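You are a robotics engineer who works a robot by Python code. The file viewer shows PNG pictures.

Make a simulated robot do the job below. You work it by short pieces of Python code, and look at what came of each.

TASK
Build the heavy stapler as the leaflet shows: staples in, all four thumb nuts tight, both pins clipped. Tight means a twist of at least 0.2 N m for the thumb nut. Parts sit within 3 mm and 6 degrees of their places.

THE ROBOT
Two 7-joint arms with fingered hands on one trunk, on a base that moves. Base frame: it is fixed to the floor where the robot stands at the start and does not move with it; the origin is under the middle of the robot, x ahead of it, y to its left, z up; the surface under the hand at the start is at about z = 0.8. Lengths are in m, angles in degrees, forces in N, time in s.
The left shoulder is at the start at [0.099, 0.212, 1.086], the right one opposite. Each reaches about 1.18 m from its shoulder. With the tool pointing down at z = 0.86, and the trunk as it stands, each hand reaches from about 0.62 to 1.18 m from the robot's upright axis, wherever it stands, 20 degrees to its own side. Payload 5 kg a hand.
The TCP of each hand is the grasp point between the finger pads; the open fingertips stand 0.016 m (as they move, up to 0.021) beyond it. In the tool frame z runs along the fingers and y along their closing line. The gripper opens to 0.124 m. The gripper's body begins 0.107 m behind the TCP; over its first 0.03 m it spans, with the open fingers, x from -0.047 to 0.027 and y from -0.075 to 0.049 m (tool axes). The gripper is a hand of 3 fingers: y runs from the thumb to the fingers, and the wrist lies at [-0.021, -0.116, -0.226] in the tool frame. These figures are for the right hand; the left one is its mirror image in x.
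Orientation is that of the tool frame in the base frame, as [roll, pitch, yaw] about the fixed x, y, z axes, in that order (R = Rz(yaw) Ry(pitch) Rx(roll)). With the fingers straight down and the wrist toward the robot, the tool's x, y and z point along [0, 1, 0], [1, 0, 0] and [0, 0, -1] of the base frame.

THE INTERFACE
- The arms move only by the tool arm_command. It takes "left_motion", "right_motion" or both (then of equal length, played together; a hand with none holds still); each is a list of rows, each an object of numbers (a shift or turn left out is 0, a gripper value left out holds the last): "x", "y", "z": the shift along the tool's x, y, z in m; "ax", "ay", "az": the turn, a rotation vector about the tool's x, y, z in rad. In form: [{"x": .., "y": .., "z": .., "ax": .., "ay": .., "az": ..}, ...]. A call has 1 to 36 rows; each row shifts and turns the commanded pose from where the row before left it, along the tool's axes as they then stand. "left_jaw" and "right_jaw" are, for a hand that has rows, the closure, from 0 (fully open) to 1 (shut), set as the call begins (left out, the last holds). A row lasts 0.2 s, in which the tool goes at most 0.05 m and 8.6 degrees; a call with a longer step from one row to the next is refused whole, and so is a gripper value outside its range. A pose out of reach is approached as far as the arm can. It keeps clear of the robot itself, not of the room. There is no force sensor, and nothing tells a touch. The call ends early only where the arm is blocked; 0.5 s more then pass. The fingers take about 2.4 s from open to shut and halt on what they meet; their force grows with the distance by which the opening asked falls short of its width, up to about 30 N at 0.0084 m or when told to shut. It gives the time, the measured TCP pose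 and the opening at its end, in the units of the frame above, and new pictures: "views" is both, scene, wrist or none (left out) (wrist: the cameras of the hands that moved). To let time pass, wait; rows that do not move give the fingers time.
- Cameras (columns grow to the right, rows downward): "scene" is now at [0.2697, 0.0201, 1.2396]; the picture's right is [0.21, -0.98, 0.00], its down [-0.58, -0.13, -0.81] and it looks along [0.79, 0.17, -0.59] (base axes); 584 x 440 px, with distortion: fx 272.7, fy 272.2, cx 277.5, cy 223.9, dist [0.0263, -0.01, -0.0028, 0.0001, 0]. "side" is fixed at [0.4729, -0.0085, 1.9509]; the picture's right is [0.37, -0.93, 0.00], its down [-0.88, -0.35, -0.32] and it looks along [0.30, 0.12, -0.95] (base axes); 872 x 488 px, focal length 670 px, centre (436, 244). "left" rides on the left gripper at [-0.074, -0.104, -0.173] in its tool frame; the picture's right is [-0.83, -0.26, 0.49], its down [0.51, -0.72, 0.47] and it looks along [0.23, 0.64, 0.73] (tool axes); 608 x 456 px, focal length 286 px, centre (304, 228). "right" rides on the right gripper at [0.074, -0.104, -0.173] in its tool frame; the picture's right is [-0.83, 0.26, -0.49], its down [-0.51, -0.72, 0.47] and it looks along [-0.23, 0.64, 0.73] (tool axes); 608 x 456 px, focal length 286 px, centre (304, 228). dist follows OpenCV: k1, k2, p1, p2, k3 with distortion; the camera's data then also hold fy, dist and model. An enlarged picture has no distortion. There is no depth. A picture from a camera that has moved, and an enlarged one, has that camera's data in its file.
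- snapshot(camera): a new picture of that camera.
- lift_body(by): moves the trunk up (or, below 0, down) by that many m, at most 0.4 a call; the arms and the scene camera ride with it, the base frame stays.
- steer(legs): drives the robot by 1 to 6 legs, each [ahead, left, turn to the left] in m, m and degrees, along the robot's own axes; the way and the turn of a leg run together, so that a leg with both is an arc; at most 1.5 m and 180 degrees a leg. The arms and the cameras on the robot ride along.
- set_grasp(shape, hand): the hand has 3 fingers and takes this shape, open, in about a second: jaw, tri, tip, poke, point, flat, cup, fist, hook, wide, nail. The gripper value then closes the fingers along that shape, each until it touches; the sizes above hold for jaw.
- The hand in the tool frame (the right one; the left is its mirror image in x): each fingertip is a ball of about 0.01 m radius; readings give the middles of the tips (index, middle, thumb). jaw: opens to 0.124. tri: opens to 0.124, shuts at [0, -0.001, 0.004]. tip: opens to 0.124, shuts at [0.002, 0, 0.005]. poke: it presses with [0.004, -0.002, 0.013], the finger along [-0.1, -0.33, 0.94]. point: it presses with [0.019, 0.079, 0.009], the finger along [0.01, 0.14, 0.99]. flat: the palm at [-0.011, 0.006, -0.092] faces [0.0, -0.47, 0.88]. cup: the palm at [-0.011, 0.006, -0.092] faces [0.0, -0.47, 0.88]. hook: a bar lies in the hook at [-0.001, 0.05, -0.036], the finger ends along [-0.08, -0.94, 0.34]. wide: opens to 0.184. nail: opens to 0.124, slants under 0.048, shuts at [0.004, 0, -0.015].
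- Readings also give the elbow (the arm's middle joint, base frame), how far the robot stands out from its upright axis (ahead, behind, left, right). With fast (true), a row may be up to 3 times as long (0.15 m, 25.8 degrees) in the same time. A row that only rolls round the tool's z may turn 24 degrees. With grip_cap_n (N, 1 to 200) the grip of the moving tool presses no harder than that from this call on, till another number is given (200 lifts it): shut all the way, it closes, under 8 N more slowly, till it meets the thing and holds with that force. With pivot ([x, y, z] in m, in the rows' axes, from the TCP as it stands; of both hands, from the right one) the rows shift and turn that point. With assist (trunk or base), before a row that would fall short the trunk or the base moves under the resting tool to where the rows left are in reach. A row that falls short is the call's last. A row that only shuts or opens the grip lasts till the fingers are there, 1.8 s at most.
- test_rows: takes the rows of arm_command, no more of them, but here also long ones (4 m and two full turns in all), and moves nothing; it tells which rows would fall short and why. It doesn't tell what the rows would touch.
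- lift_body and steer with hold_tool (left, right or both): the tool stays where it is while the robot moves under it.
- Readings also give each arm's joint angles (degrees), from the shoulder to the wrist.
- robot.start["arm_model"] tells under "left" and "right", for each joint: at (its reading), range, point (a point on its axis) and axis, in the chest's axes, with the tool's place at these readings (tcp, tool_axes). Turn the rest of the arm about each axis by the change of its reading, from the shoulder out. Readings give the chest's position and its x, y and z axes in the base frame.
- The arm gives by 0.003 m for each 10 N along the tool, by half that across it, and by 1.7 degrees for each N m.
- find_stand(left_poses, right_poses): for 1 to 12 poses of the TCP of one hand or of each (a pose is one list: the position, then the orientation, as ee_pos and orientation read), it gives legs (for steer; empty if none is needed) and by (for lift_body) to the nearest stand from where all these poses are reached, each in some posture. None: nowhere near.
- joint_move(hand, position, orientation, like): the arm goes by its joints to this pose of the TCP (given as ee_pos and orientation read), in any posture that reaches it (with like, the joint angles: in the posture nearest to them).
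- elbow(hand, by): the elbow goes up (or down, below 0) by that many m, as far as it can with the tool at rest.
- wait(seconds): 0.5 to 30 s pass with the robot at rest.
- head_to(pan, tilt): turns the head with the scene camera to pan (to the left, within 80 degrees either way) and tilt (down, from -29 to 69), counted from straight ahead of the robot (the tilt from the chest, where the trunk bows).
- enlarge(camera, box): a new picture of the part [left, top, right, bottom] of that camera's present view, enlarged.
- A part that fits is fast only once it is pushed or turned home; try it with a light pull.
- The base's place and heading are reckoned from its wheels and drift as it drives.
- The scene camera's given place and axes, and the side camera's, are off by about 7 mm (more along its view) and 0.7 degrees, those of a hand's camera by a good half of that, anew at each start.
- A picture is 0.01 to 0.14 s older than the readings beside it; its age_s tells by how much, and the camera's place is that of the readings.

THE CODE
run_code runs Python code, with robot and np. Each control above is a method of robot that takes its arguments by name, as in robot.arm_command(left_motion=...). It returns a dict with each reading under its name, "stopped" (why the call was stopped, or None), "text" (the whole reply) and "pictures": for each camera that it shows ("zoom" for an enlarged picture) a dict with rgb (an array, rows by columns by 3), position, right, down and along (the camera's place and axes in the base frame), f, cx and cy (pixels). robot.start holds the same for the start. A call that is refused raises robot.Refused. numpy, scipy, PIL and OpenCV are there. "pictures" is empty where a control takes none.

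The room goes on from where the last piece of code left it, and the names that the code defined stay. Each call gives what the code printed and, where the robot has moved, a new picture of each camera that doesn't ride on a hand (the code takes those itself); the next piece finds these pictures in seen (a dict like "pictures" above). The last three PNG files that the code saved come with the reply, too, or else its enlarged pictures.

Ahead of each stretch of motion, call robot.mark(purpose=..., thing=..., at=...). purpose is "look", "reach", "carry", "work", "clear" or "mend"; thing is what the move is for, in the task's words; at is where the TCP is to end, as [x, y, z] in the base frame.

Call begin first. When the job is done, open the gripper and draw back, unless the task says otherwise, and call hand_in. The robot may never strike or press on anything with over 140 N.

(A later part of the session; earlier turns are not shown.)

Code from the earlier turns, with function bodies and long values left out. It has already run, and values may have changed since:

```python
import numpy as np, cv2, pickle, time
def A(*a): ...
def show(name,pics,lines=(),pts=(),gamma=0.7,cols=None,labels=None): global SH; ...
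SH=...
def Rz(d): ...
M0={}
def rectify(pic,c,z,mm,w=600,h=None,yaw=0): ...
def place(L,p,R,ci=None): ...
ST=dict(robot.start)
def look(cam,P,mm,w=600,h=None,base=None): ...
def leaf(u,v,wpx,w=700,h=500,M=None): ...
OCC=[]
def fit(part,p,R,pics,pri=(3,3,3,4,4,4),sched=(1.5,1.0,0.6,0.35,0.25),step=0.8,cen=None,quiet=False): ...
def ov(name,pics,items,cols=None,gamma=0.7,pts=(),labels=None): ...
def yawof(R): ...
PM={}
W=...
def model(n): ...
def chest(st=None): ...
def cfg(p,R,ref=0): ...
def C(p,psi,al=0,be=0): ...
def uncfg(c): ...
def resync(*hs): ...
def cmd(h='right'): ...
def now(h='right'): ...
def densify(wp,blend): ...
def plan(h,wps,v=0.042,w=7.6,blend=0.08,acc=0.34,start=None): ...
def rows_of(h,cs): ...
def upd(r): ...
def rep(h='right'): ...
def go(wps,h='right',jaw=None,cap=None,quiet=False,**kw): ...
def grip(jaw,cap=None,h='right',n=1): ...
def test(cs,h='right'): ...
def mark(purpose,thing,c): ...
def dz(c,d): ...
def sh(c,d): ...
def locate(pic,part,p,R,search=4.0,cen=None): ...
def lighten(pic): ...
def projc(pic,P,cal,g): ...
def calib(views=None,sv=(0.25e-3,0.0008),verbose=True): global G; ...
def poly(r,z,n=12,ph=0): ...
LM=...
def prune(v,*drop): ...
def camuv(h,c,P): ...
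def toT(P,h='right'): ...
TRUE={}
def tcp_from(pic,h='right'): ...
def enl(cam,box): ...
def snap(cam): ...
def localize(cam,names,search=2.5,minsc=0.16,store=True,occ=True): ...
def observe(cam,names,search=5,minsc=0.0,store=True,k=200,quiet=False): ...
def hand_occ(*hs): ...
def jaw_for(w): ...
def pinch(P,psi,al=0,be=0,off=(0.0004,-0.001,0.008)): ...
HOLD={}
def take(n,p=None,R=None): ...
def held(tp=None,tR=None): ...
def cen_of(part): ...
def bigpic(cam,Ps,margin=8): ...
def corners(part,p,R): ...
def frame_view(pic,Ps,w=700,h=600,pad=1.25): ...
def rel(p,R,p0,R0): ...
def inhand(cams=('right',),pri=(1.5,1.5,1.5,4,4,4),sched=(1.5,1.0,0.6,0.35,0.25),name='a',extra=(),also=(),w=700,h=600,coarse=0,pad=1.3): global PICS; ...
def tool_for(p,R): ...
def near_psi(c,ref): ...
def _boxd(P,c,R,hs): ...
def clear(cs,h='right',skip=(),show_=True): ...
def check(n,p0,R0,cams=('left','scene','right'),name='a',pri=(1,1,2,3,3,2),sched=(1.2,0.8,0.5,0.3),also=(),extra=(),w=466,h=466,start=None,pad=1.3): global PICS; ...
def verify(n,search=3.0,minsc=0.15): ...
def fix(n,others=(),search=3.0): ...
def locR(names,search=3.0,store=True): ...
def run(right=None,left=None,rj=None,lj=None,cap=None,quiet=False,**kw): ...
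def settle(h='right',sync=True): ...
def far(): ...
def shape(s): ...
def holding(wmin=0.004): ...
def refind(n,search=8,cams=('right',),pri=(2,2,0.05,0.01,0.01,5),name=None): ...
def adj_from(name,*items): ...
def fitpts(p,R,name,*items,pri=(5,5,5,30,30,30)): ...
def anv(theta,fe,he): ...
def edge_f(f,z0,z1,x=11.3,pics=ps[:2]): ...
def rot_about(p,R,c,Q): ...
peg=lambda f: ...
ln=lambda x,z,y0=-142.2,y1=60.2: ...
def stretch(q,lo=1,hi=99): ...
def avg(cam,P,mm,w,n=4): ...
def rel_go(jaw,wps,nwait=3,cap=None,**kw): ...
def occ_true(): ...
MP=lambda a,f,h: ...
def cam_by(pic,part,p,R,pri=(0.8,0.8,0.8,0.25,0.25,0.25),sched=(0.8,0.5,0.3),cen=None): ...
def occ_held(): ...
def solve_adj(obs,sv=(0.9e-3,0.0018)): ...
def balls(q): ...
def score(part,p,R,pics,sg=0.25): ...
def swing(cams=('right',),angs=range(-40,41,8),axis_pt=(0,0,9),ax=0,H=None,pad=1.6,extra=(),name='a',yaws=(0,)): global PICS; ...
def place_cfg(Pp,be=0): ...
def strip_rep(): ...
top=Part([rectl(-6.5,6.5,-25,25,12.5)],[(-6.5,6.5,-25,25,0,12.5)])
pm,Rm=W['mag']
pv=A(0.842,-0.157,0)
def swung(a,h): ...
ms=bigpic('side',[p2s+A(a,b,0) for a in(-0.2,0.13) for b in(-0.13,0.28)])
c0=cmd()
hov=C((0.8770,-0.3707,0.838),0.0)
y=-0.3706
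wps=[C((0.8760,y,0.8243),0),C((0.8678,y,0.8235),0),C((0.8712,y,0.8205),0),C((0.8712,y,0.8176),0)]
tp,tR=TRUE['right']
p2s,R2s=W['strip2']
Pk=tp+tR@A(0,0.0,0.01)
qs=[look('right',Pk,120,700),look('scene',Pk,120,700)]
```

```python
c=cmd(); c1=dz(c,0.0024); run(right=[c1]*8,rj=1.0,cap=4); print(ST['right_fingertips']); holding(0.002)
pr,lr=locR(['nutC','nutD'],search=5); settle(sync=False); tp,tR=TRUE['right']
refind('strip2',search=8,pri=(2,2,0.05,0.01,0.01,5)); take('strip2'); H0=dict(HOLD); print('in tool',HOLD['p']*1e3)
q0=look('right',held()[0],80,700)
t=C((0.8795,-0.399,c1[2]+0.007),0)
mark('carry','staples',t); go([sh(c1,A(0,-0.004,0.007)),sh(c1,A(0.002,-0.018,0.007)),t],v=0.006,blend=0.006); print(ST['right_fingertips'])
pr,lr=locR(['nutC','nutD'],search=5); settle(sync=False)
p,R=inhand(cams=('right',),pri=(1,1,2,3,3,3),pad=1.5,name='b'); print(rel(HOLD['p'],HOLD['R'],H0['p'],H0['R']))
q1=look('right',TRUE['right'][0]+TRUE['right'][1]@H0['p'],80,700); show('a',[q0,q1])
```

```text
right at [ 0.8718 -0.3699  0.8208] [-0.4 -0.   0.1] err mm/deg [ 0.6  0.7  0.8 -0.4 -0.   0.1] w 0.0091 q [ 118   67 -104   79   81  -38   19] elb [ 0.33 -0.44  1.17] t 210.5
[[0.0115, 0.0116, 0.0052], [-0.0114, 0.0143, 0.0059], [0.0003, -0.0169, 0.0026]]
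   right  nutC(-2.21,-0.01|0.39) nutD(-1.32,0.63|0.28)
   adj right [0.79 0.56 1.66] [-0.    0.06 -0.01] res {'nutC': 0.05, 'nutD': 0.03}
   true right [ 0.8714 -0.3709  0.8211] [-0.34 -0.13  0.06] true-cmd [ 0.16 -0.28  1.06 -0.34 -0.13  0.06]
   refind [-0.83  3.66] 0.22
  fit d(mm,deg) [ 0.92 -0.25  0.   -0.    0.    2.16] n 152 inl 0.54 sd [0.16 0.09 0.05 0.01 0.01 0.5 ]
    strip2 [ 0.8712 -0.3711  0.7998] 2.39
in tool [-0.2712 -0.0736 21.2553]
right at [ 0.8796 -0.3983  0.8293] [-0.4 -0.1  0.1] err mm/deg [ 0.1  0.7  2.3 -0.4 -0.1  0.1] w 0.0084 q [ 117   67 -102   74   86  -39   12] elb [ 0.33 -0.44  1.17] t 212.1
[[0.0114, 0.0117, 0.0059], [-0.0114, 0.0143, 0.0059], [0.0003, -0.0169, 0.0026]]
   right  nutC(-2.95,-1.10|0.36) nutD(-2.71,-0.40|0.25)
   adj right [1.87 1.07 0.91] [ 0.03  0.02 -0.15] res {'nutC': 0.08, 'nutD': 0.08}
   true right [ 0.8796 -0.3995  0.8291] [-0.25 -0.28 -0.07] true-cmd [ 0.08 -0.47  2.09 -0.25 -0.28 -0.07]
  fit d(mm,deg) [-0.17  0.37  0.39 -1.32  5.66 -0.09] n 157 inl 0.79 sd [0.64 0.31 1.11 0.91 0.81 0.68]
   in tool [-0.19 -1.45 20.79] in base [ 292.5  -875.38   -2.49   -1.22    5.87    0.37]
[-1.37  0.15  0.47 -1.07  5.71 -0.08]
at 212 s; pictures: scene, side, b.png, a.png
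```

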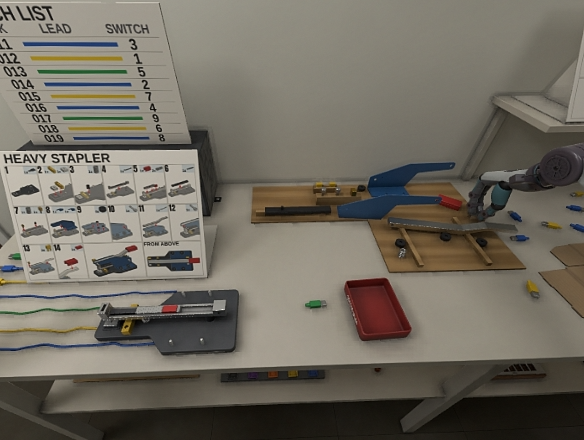

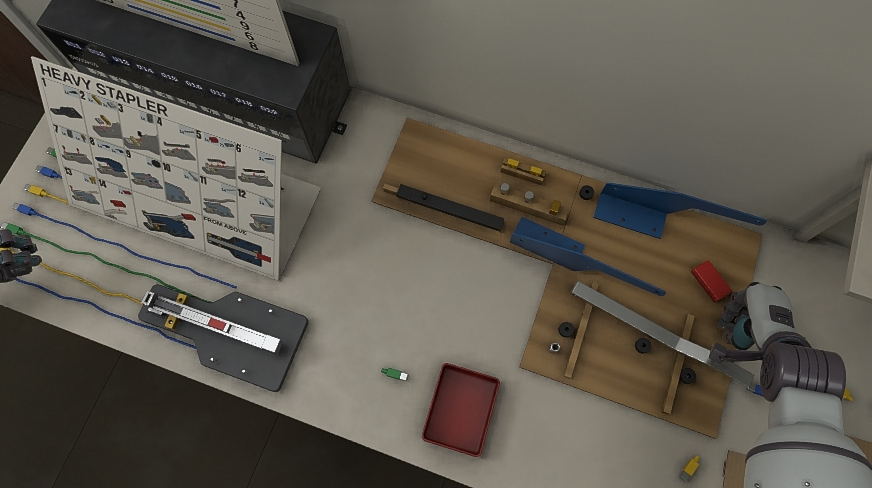

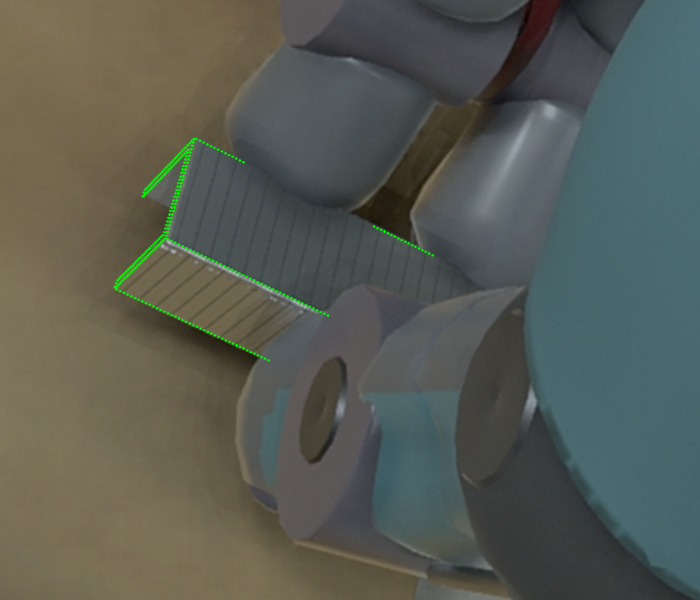

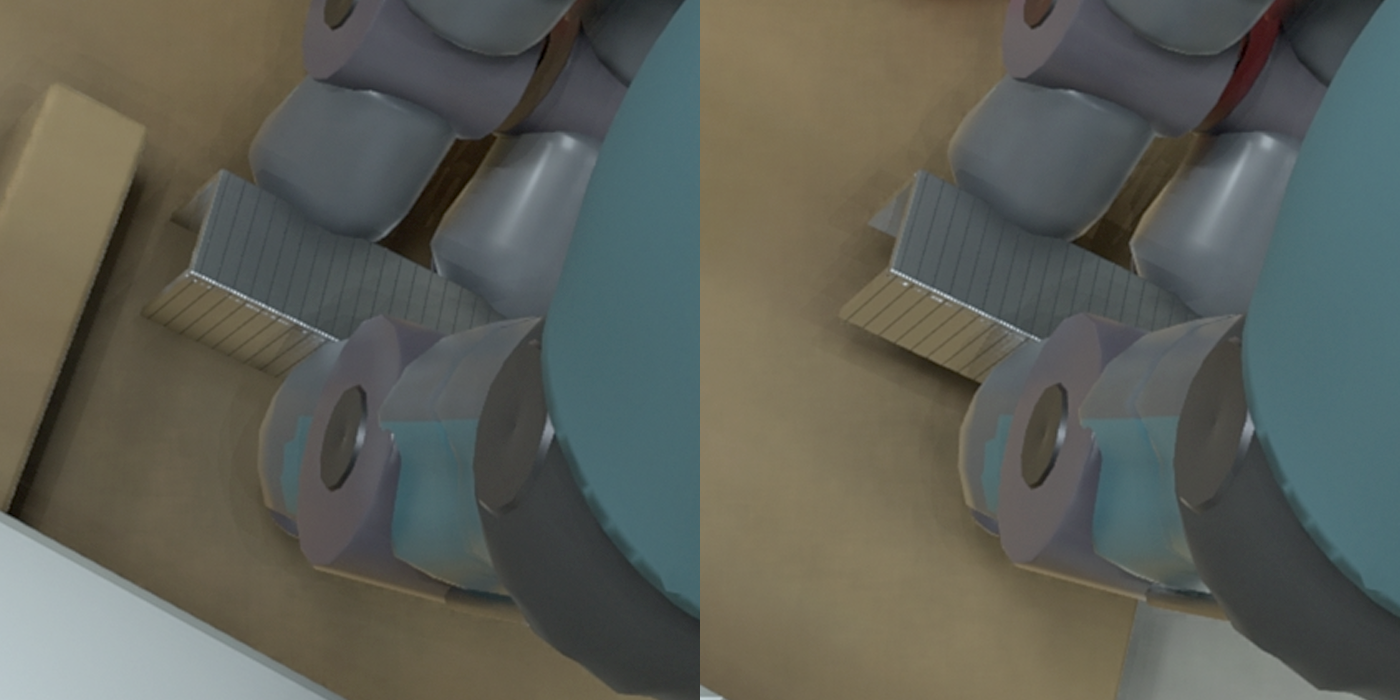

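```python
def reg(qa,qb,box):
    x0,y0,x1,y1=box; a=cv2.cvtColor(qa.rgb,cv2.COLOR_RGB2GRAY).astype(np.float32); b=cv2.cvtColor(qb.rgb,cv2.COLOR_RGB2GRAY).astype(np.float32)
    r=cv2.matchTemplate(b[y0-25:y1+25,x0-25:x1+25],a[y0:y1,x0:x1],cv2.TM_CCOEFF_NORMED); v,u=np.unravel_index(r.argmax(),r.shape)
    du=0.5*(r[v,u-1]-r[v,u+1])/(r[v,u-1]-2*r[v,u]+r[v,u+1]); dv=0.5*(r[v-1,u]-r[v+1,u])/(r[v-1,u]-2*r[v,u]+r[v+1,u]); return np.round([u-25+du,v-25+dv,r.max()],2)
bx=[232,250,384,364]; qa=enl('right',bx); upd(robot.wait(seconds=3)); qb=enl('right',bx)
show('a',[qa,qb]); print(ST['right_gripper_width'],ST['right_fingertips'],ST['t'])
```

```text
0.0076 [[0.0126, 0.0118, 0.0054], [-0.0114, 0.0143, 0.0059], [-0.0001, -0.0174, 0.0041]] 215.1
at 215 s; pictures: scene, side, a.png
```

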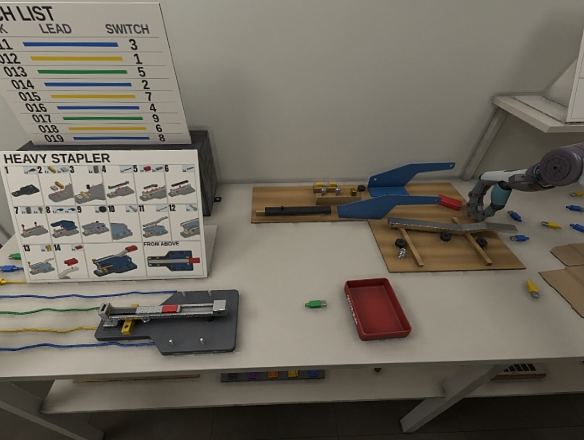

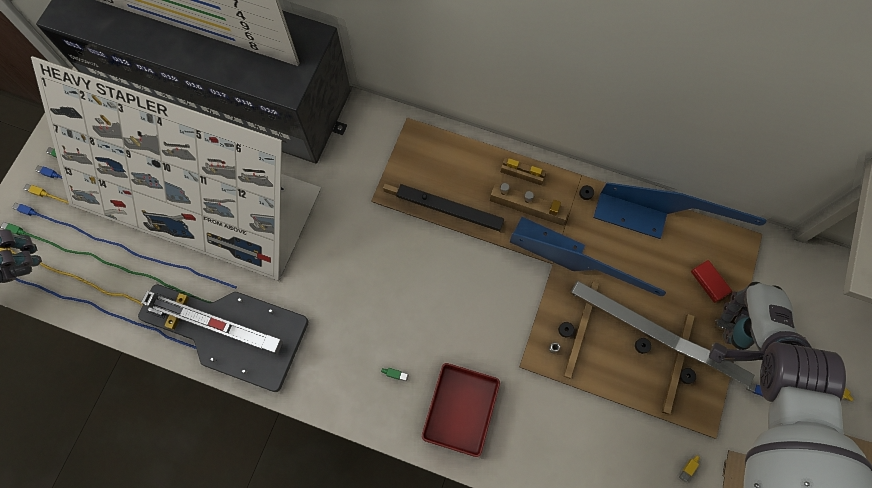

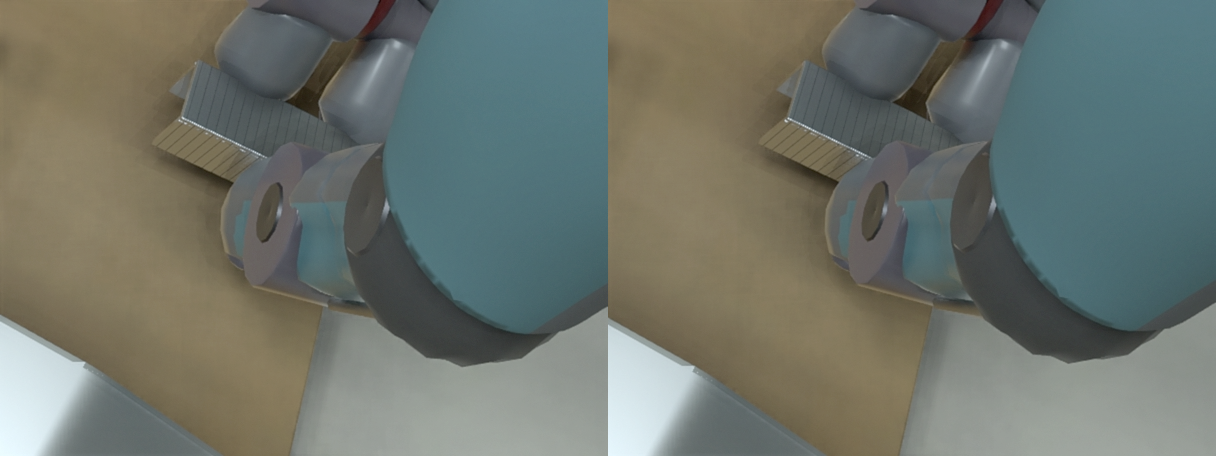

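```python
print('strip',reg(qa,qb,(165,55,215,130)),'bottom corner',reg(qa,qb,(145,125,190,165)),'thumb',reg(qa,qb,(245,180,300,250)),'index',reg(qa,qb,(262,30,330,90)),'middle',reg(qa,qb,(318,40,390,110)),'px per mm',qa.f/215)
show('a',[qa.crop(250,130,700,600,3),qb.crop(250,130,700,600,3)])
```

```text
strip [-1.27  0.94  0.91] bottom corner [-0.98 -0.56  0.96] thumb [-2.68 -1.25  0.97] index [-0.01  0.09  0.99] middle [-0.2  -0.13  1.  ] px per mm 5.329302325581395
at 215 s; pictures: a.png
```

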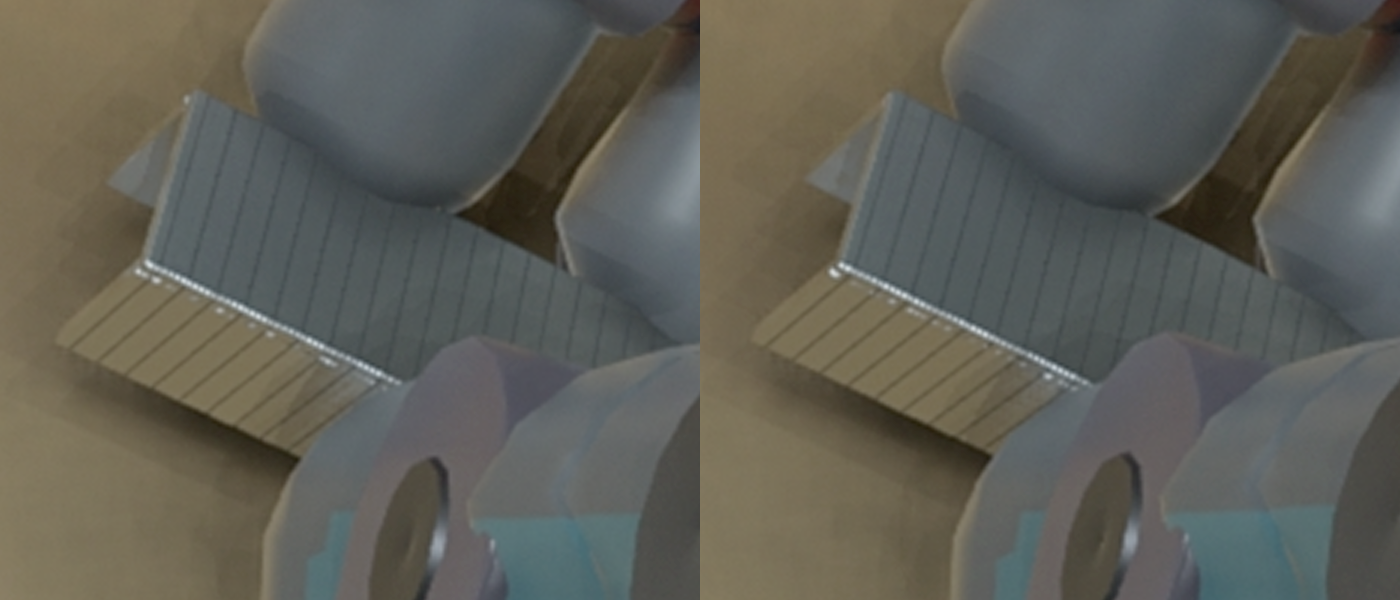

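```python
grip(1.0,cap=2); t0=ST['t']; qa=enl('right',bx); print('strip',reg(qb,qa,(165,55,215,130)),'thumb',reg(qb,qa,(245,180,300,250)))
upd(robot.wait(seconds=3)); qb=enl('right',bx)
print('strip',reg(qa,qb,(165,55,215,130)),'bottom corner',reg(qa,qb,(145,125,190,165)),'thumb',reg(qa,qb,(245,180,300,250)),'index',reg(qa,qb,(262,30,330,90)),'middle',reg(qa,qb,(318,40,390,110)))
show('a',[qa.crop(250,130,700,600,3),qb.crop(250,130,700,600,3)]); print(ST['right_gripper_width'],ST['right_fingertips'],ST['t']-t0)
```

```text
right at [ 0.8799 -0.3979  0.8295] [-0.4 -0.1  0.1] err mm/deg [ 0.4  1.1  2.5 -0.4 -0.1  0.1] w 0.0093 q [ 117   67 -102   74   86  -39   12] elb [ 0.33 -0.44  1.17] t 215.8
   tips [[12.6, 11.8, 5.4], [-11.4, 14.3, 5.9], [-0.1, -17.4, 4.1]]
strip [0.31 0.92 0.87] thumb [0.54 1.75 0.97]
strip [-0.28 -1.88  0.87] bottom corner [-0.32 -1.17  0.94] thumb [-0.03  0.7   0.99] index [ 0.99 -0.94  0.99] middle [0.2 0.3 1. ]
0.0098 [[0.0134, 0.0119, 0.0053], [-0.0114, 0.0143, 0.0059], [-0.0001, -0.0174, 0.0041]] 3.0
at 219 s; pictures: scene, side, a.png
```

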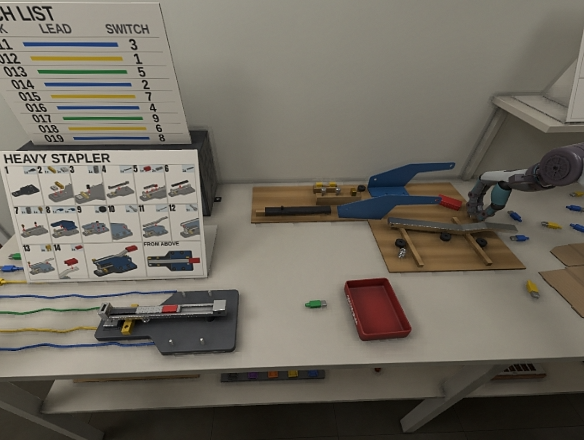

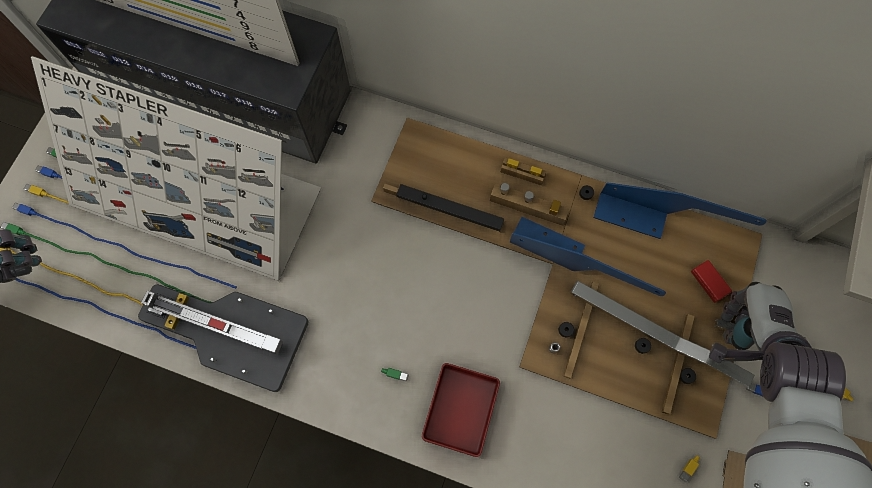

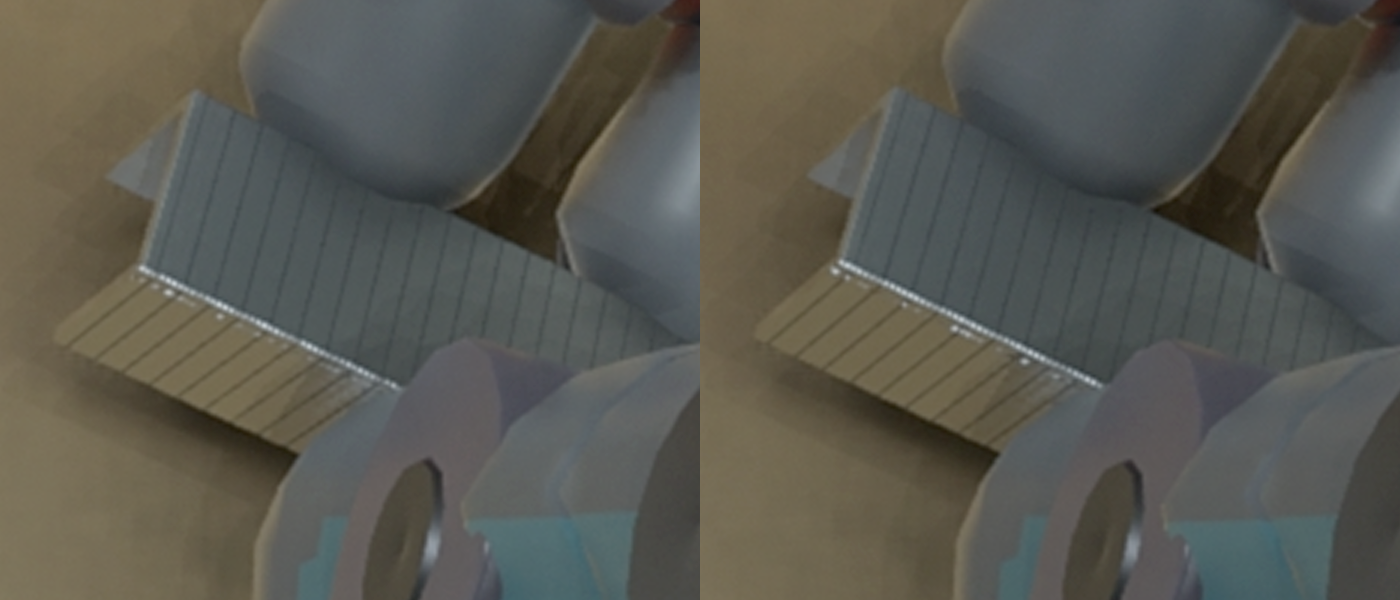

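```python
settle(sync=False); p,R=inhand(cams=('right',),pri=(0.5,0.5,0.5,2,2,2),pad=1.5,name='b',sched=(0.6,0.35,0.25)); H0=dict(HOLD)
far(); c0=cmd(); tgt=near_psi(tool_for(MP(0,33.0,22),Rm),0); print(tgt)
wps=[C((0.872,-0.397,0.888),0),C((0.785,-0.33,0.895),0),C((0.575,0.40,0.905),0),sh(dz(tgt,0.018),A(0,-0.006,0)),tgt]
cs=plan('right',wps,v=[0.02,0.035,0.045,0.03,0.01],blend=[0.022,0.05,0.06,0.012],acc=0.25); clear(cs); print(len(cs))
mark('carry','staples',dz(tgt,-0.016)); run(right=cs,cap=2.5,rj=1.0); print(ST['right_fingertips']); holding(0.003)
pr,lr=locR(['studNF','studNR','bar','magF','magR'],search=4.5); settle()
occ_held(); pl,ll=localize('left',['magF','magR','bar'],search=4.5,occ=False); qL=bigpic('left',corners(PM['mag'],pm,Rm)); cam_by(qL,PM['mag'],pm,Rm)
p,R=inhand(cams=('right','left'),pri=(1.5,1.5,1.5,5,5,5),extra=[(PM['mag'],pm,Rm)],pad=1.5); print('in mag',rel(p,R,pm,Rm),rel(HOLD['p'],HOLD['R'],H0['p'],H0['R'])); strip_rep()
```

```text
true right [ 0.8794 -0.3967  0.8293] [-0.36 -0.24  0.01] true-cmd [-0.13  2.34  2.32 -0.36 -0.24  0.01]
  fit d(mm,deg) [ 0.03  0.18  0.03 -0.21 -1.2  -0.08] n 156 inl 0.79 sd [0.26 0.15 0.42 0.87 0.71 0.58]
   in tool [-0.04 -1.18 20.79] in base [ 292.69 -872.41   -2.27   -1.39    4.63    0.16]
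[ 0.5539  0.4969  0.8771 -0.6393  4.3299  1.6629]
   clear {'table': (0.064, 'hand7', 0), 'nearframe': (0.055, 'hand6', 7), 'tray': (0.063, 'tip', 15)} q [ 117   -5  -99  111   46 -101  117] ikerr 0.0
31
right at [0.5545 0.4977 0.8772] [-0.3  4.6  1.6] err mm/deg [ 0.6  0.8  0.1  0.3  0.2 -0. ] w 0.0099 q [ 116   -5  -97  112   45 -103  114] elb [0.58 0.06 1.13] t 225.4
[[0.0134, 0.0119, 0.0053], [-0.0114, 0.0143, 0.0059], [0.0015, -0.0177, 0.0028]]
   right  studNF(0.59,-0.22|0.35) studNR(0.68,-0.20|0.38) bar(0.59,-0.43|0.28) magF(0.86,-0.34|0.40) magR(1.18,-0.06|0.28)
   adj right [-0.32  0.23  0.15] [-0.04 -0.11 -0.05] res {'studNF': 0.08, 'studNR': 0.08, 'bar': 0.15, 'magF': 0.16, 'magR': 0.27}
   true right [0.5527 0.4981 0.8781] [-0.25  4.37  1.59] true-cmd [-1.2   1.2   1.06  0.39  0.04 -0.07]
   left  magF(-2.01,0.71|0.37) magR(-2.67,0.83|0.29) bar(-3.00,1.31|0.18)
   adj left [ 1.14 -0.78 -0.24] [-0.    0.11  0.02] res {'magF': 0.05, 'magR': 0.05, 'bar': 1.01}
  fit d(mm,deg) [-0.05 -0.09 -0.17  0.01 -0.03  0.02] n 1291 inl 0.55 sd [0.29 0.49 0.12 0.03 0.15 0.05]
  fit d(mm,deg) [-0.29  0.39  0.64  0.26 -2.57 -0.2 ] n 312 inl 0.68 sd [0.18 0.1  0.12 0.36 0.59 0.46]
   in tool [ 0.42 -0.89 20.18] in base [-0.11 34.3  47.16  0.15 -2.62  0.12]
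in mag [-0.89 34.65 23.7   0.09 -2.61  0.18] [ 0.26  0.43  0.65  0.16 -2.58 -0.2 ]
   pivot [-1.39 34.63 34.69] front bottom [-0.97 59.65 23.74] rear bottom [-0.81  9.65 23.66] front top [-1.54 59.63 36.23] across [0.999 0.003 0.046] pitch 0.1
at 225 s; pictures: scene, side, b.png, a.png
```

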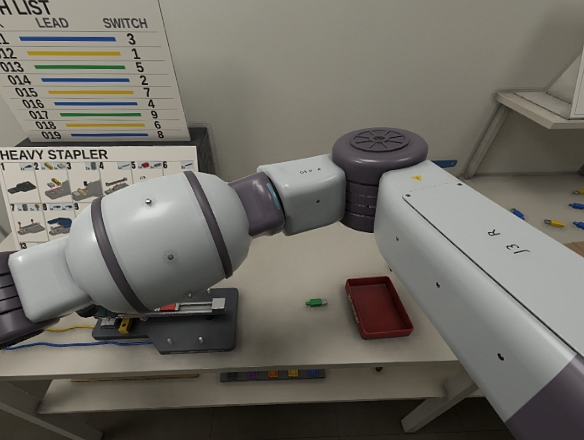

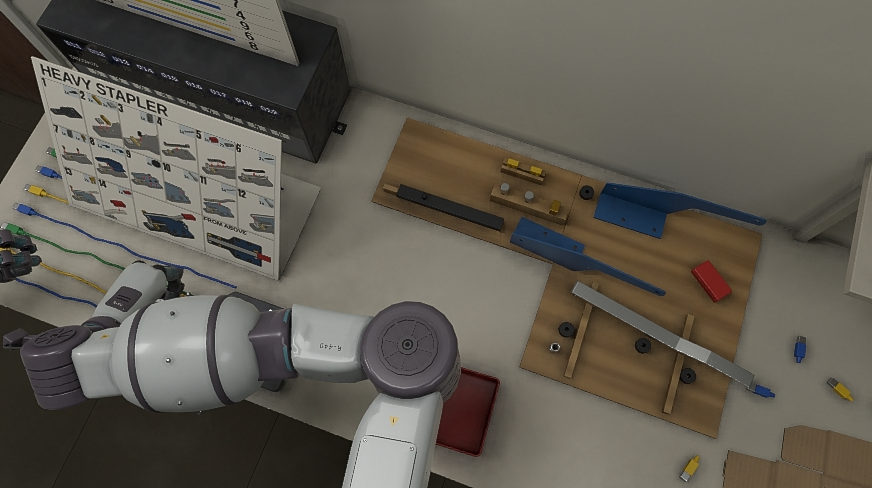

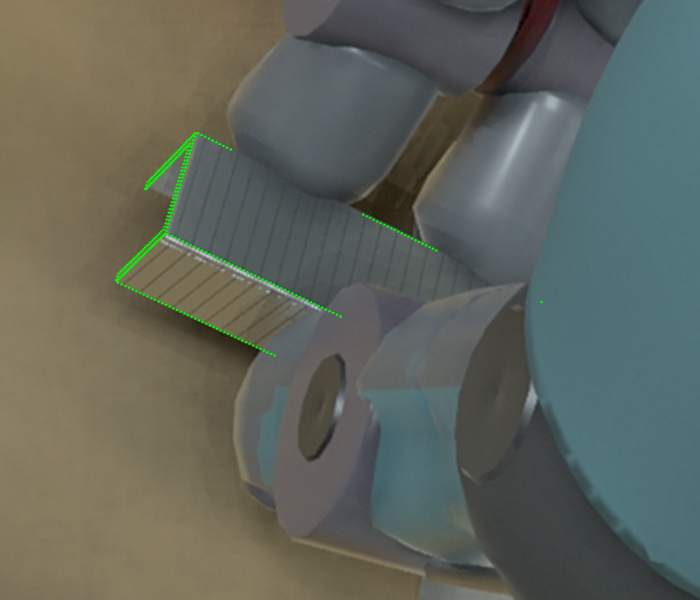

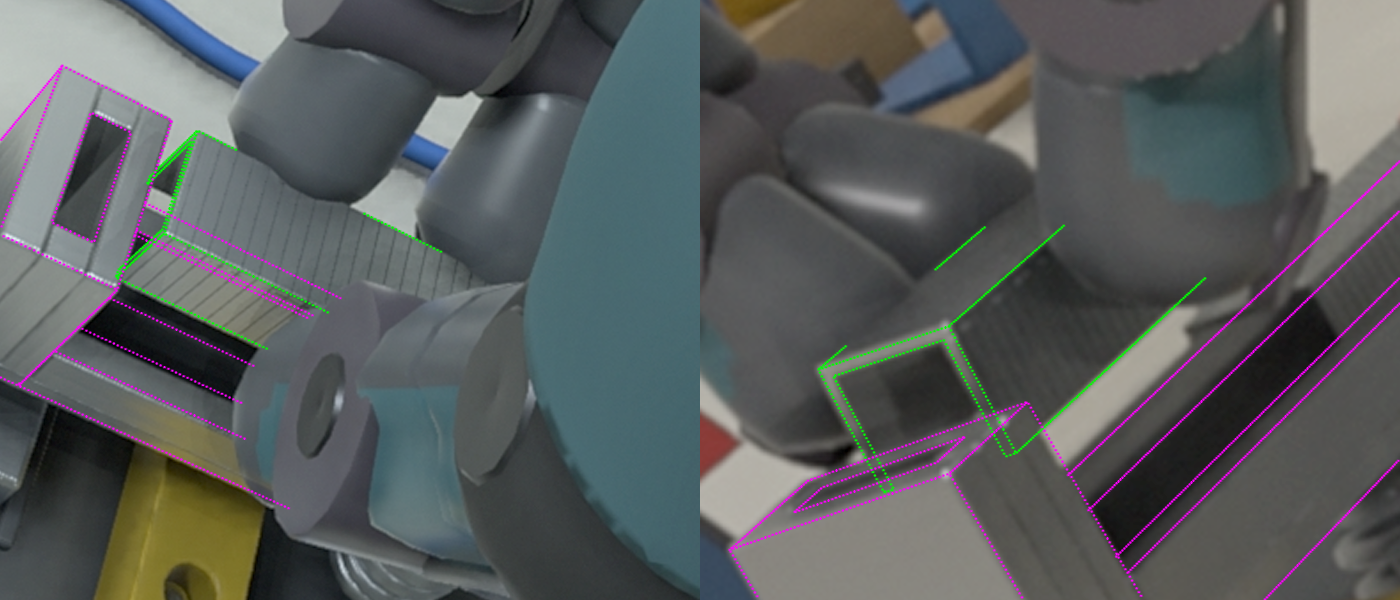

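```python
tgt=near_psi(tool_for(MP(0,34.2,16.9),Rm),0); print(tgt)
go([sh(dz(tgt,0.005),A(0,0,0)),tgt],v=0.003,w=2,blend=0.002); H0=dict(HOLD)
pr,lr=locR(['studNF','studNR','bar','magF','magR'],search=4.5); settle()
p,R=inhand(cams=('right','left'),pri=(1,1,1,3,3,3),sched=(0.8,0.5,0.3),extra=[(PM['mag'],pm,Rm),(top,*W['strip1'])],pad=1.5); print('in mag',rel(p,R,pm,Rm),rel(HOLD['p'],HOLD['R'],H0['p'],H0['R'])); strip_rep()
```

```text
[ 0.5545  0.4978  0.8713 -0.4252  1.7599  1.3912]
right at [0.5553 0.496  0.8697] [-0.7  1.6  1.6] err mm/deg [ 0.8 -1.7 -1.6 -0.3 -0.2  0.2] w 0.0099 q [ 115   -4  -96  110   46 -102  113] elb [0.58 0.06 1.12] t 226.6
   right  studNF(1.09,-1.44|0.32) studNR(0.82,-1.67|0.37) bar(1.61,-1.14|0.28) magF(1.90,-0.57|0.40) magR(0.49,-1.34|0.32)
   adj right [-1.57  0.14 -1.56] [-0.07  0.   -0.01] res {'studNF': 0.08, 'studNR': 0.04, 'bar': 0.25, 'magF': 0.16, 'magR': 0.07}
   true right [0.5541 0.4976 0.8702] [-0.67  1.47  1.51] true-cmd [-0.47 -0.19 -1.1  -0.25 -0.29  0.12]
  fit d(mm,deg) [-0.01 -0.06 -0.05 -0.26  1.06  0.26] n 261 inl 0.76 sd [0.19 0.11 0.17 0.46 0.58 0.53]
   in tool [ 0.29 -1.11 20.21] in base [-0.02 33.62 39.22 -0.04  1.35 -0.04]
in mag [-0.8  33.97 15.77 -0.1   1.36  0.02] [-0.23 -0.11 -0.04 -0.23  1.07  0.26]
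   pivot [-0.54 33.99 26.76] front bottom [-0.81 58.97 15.72] rear bottom [-0.79  8.97 15.81] front top [-0.51 58.99 28.22] across [ 1.     0.    -0.024] pitch -0.0
at 227 s; pictures: scene, side, a.png
```

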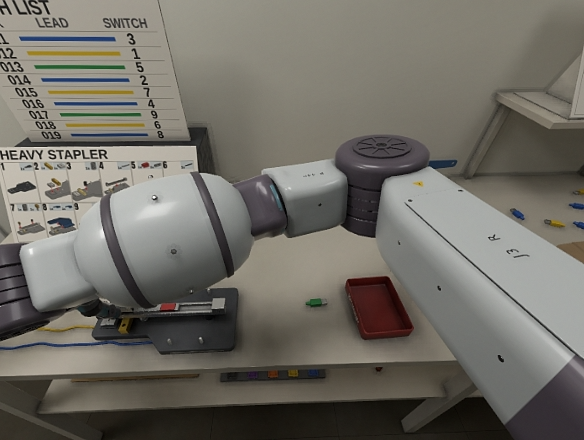

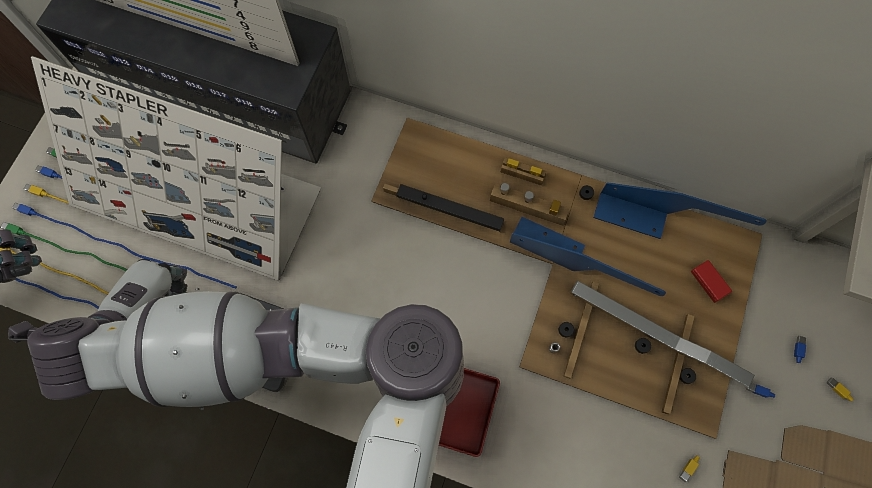

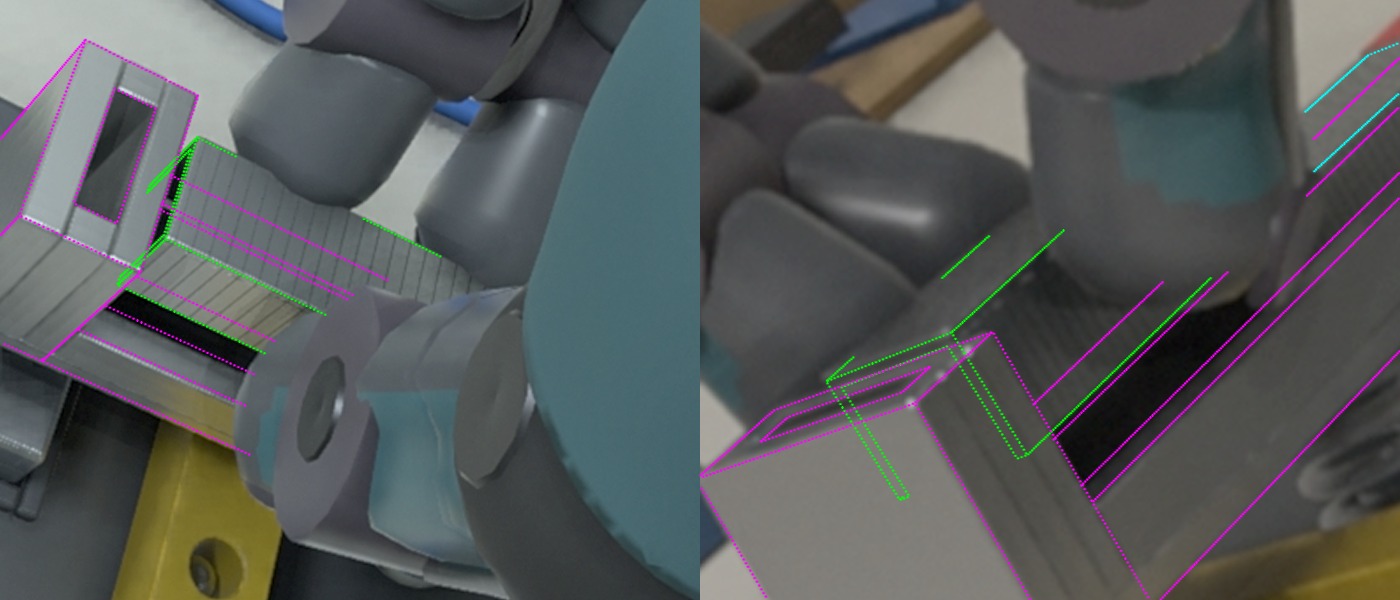

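```python
c=cmd(); t1=sh(c,Rm@A(0.62,0.25,-0.3)*1e-3); t2=dz(t1,-0.0095)
go([t1,t2],v=[0.001,0.003],blend=0.0003); H0=dict(HOLD); print(ST['right_fingertips'])
pr,lr=locR(['studNF','studNR','bar','magF','magR'],search=4.5); settle(sync=False)
p0,R0=held(); print('expected',rel(p0,R0,pm,Rm)); occ_true()
Pc=MP(0,38,14); qs=[look('right',Pc,75,700,600),look('left',Pc,75,700,600)]
p,R=fit(top,p0,R0,qs[:1],pri=(0.3,0.3,2,2,1,1)); print(rel(p,R,pm,Rm)); ov('a',qs,[(top,p,R),(PM['mag'],pm,Rm)])
```

```text
right at [0.5557 0.4955 0.8631] [-0.8  1.9  1.5] err mm/deg [ 1.  -2.3  2.7 -0.2  0.4  0. ] w 0.0099 q [ 114   -4  -96  110   45 -102  113] elb [0.59 0.06 1.12] t 227.8
[[0.0134, 0.0119, 0.0053], [-0.0117, 0.0143, 0.0038], [0.0015, -0.0177, 0.0028]]
   right  studNF(1.77,0.71|0.33) studNR(1.72,0.68|0.39) bar(2.13,0.73|0.28) magF(2.33,1.15|0.35) magR(2.29,0.92|0.29)
   adj right [-1.58 -1.18 -0.76] [-0.03 -0.13 -0.04] res {'studNF': 0.1, 'studNR': 0.08, 'bar': 0.12, 'magF': 0.26, 'magR': 0.42}
   true right [0.5545 0.4968 0.863 ] [-0.65  1.68  1.54] true-cmd [-0.15 -1.08  2.54  0.02  0.21  0.03]
expected [-0.29 33.14  8.51 -0.08  1.14  0.04]
  fit d(mm,deg) [ 0.02  0.09  0.33 -1.03 -0.32 -0.05] n 60 inl 0.95 sd [0.28 0.26 0.52 0.84 0.81 0.61]
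[-0.27 33.23  8.84 -1.11  0.86 -0.02]
at 228 s; pictures: scene, side, a.png
```

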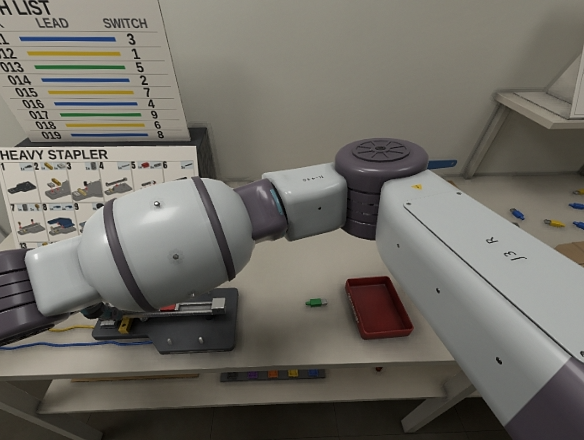

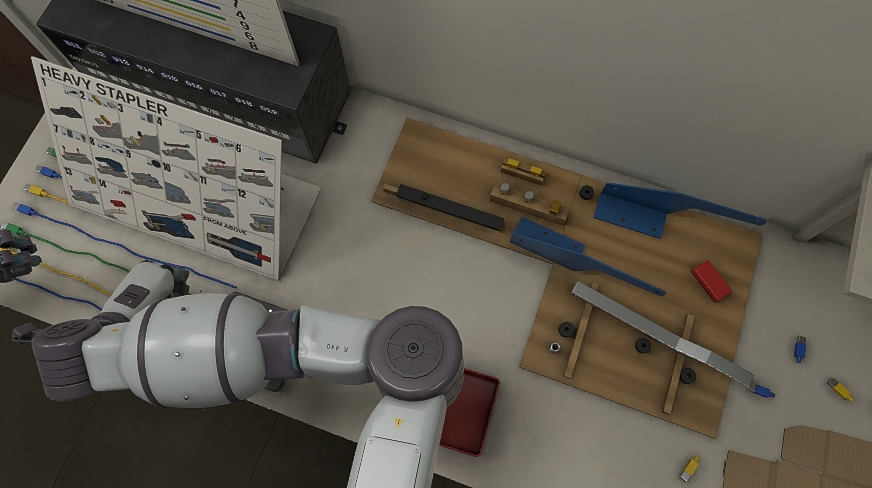

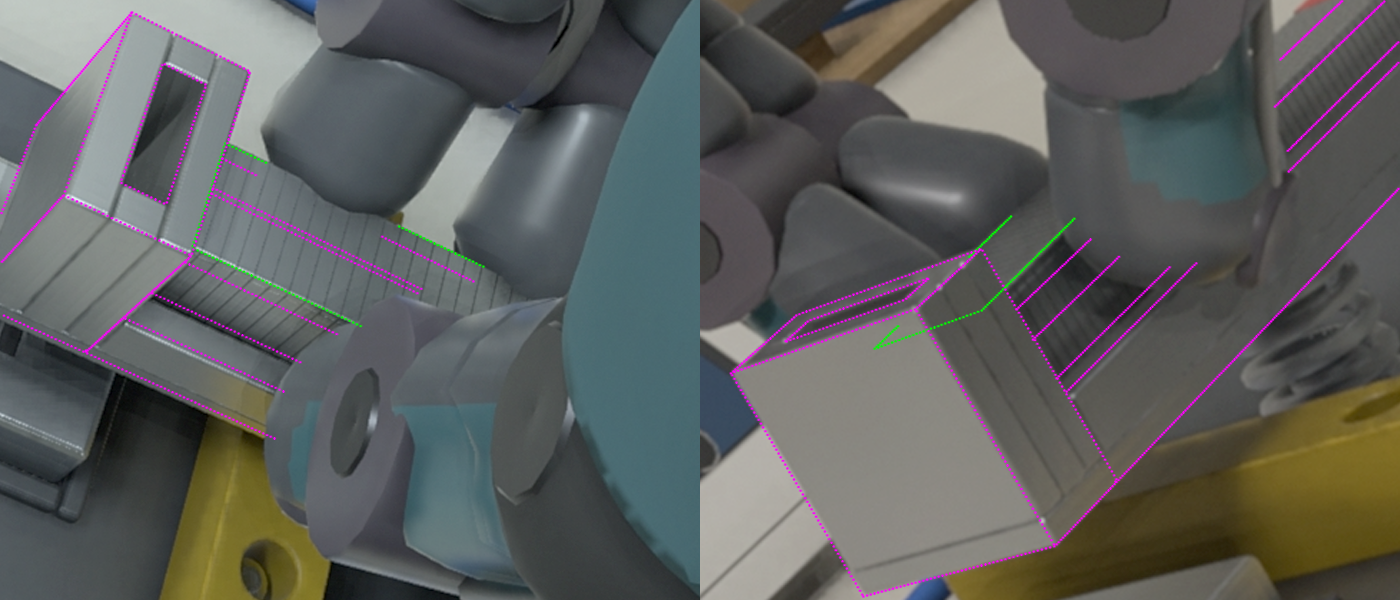

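```python
c0=cmd(); mark('clear','staples',dz(c0,0.003))
run(right=[dz(c0,0.002),dz(c0,0.003),dz(c0,0.0035)],rj=jaw_for(0.032),cap=5); HOLD.clear()
pr,lr=locR(['studNF','studNR','bar','magF','magR'],search=4.5); settle(sync=False); occ_true()
qs=[look('right',Pc,90,700,600),look('left',Pc,90,700,600)]
p,R=fit(top,MP(0,34,3.5),Rm,qs,pri=(0.5,1,2,2,1,1)); print(rel(p,R,pm,Rm)); ov('a',qs,[(top,p,R),(PM['mag'],pm,Rm)])
OCC.clear(); pc,Rc=W['cover']; print(PM['cover'].S,PM['cover'].C,pc,yawof(Rc))
ends=[pc+Rc@A(0,s*95,5)*1e-3 for s in(1,-1)]
qs=[look('side',P,50,466) for P in ends]+[look('left',ends[0],50,466)]+[M0['scene'].around(P,50,466) for P in ends]+[leaf(1178,268,40,466,466)]
show('b',qs,cols=3,gamma=0.5)
show('c',[leaf(145,575,220,1400,800)],gamma=0.8)
```

```text
right at [0.5561 0.4958 0.8632] [-0.7  1.6  1.6] err mm/deg [ 1.4 -2.  -0.7 -0.1  0.1  0.1] w 0.0250 q [ 114   -4  -96  110   46 -102  113] elb [0.59 0.06 1.12] t 228.9
   right  studNF(0.52,-1.77|0.31) studNR(0.14,-1.99|0.37) bar(1.19,-1.48|0.20) magF(1.45,-0.58|0.36) magR(-0.25,-1.59|0.33)
   adj right [-1.17  0.06 -1.96] [-0.08  0.02  0.  ] res {'studNF': 0.04, 'studNR': 0.03, 'bar': 0.52, 'magF': 0.13, 'magR': 0.06}
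   true right [0.5545 0.4969 0.8648] [-0.72  1.56  1.56] true-cmd [-0.18 -0.95  0.84 -0.04  0.1   0.05]
  fit d(mm,deg) [-0.08  1.58  0.01 -0.43 -0.17  0.46] n 186 inl 0.94 sd [0.13 0.23 0.1  0.47 0.52 0.4 ]
[-0.02 35.58  3.51 -0.44 -0.16  0.46]
[(-11.3, 11.3, -99.5, 99.5, 7, 11), (-11.3, -7.300000000000001, -99.5, 99.5, 0, 11), (7.300000000000001, 11.3, -99.5, 99.5, 0, 11)] [(array([  0. , -49.5,   0. ]), 4.4, 11, 21, array([0., 0., 1.]))] [0.9069 0.1288 0.8097] -178.0918901554809
at 229 s; pictures: scene, side, a.png, b.png, c.png
```

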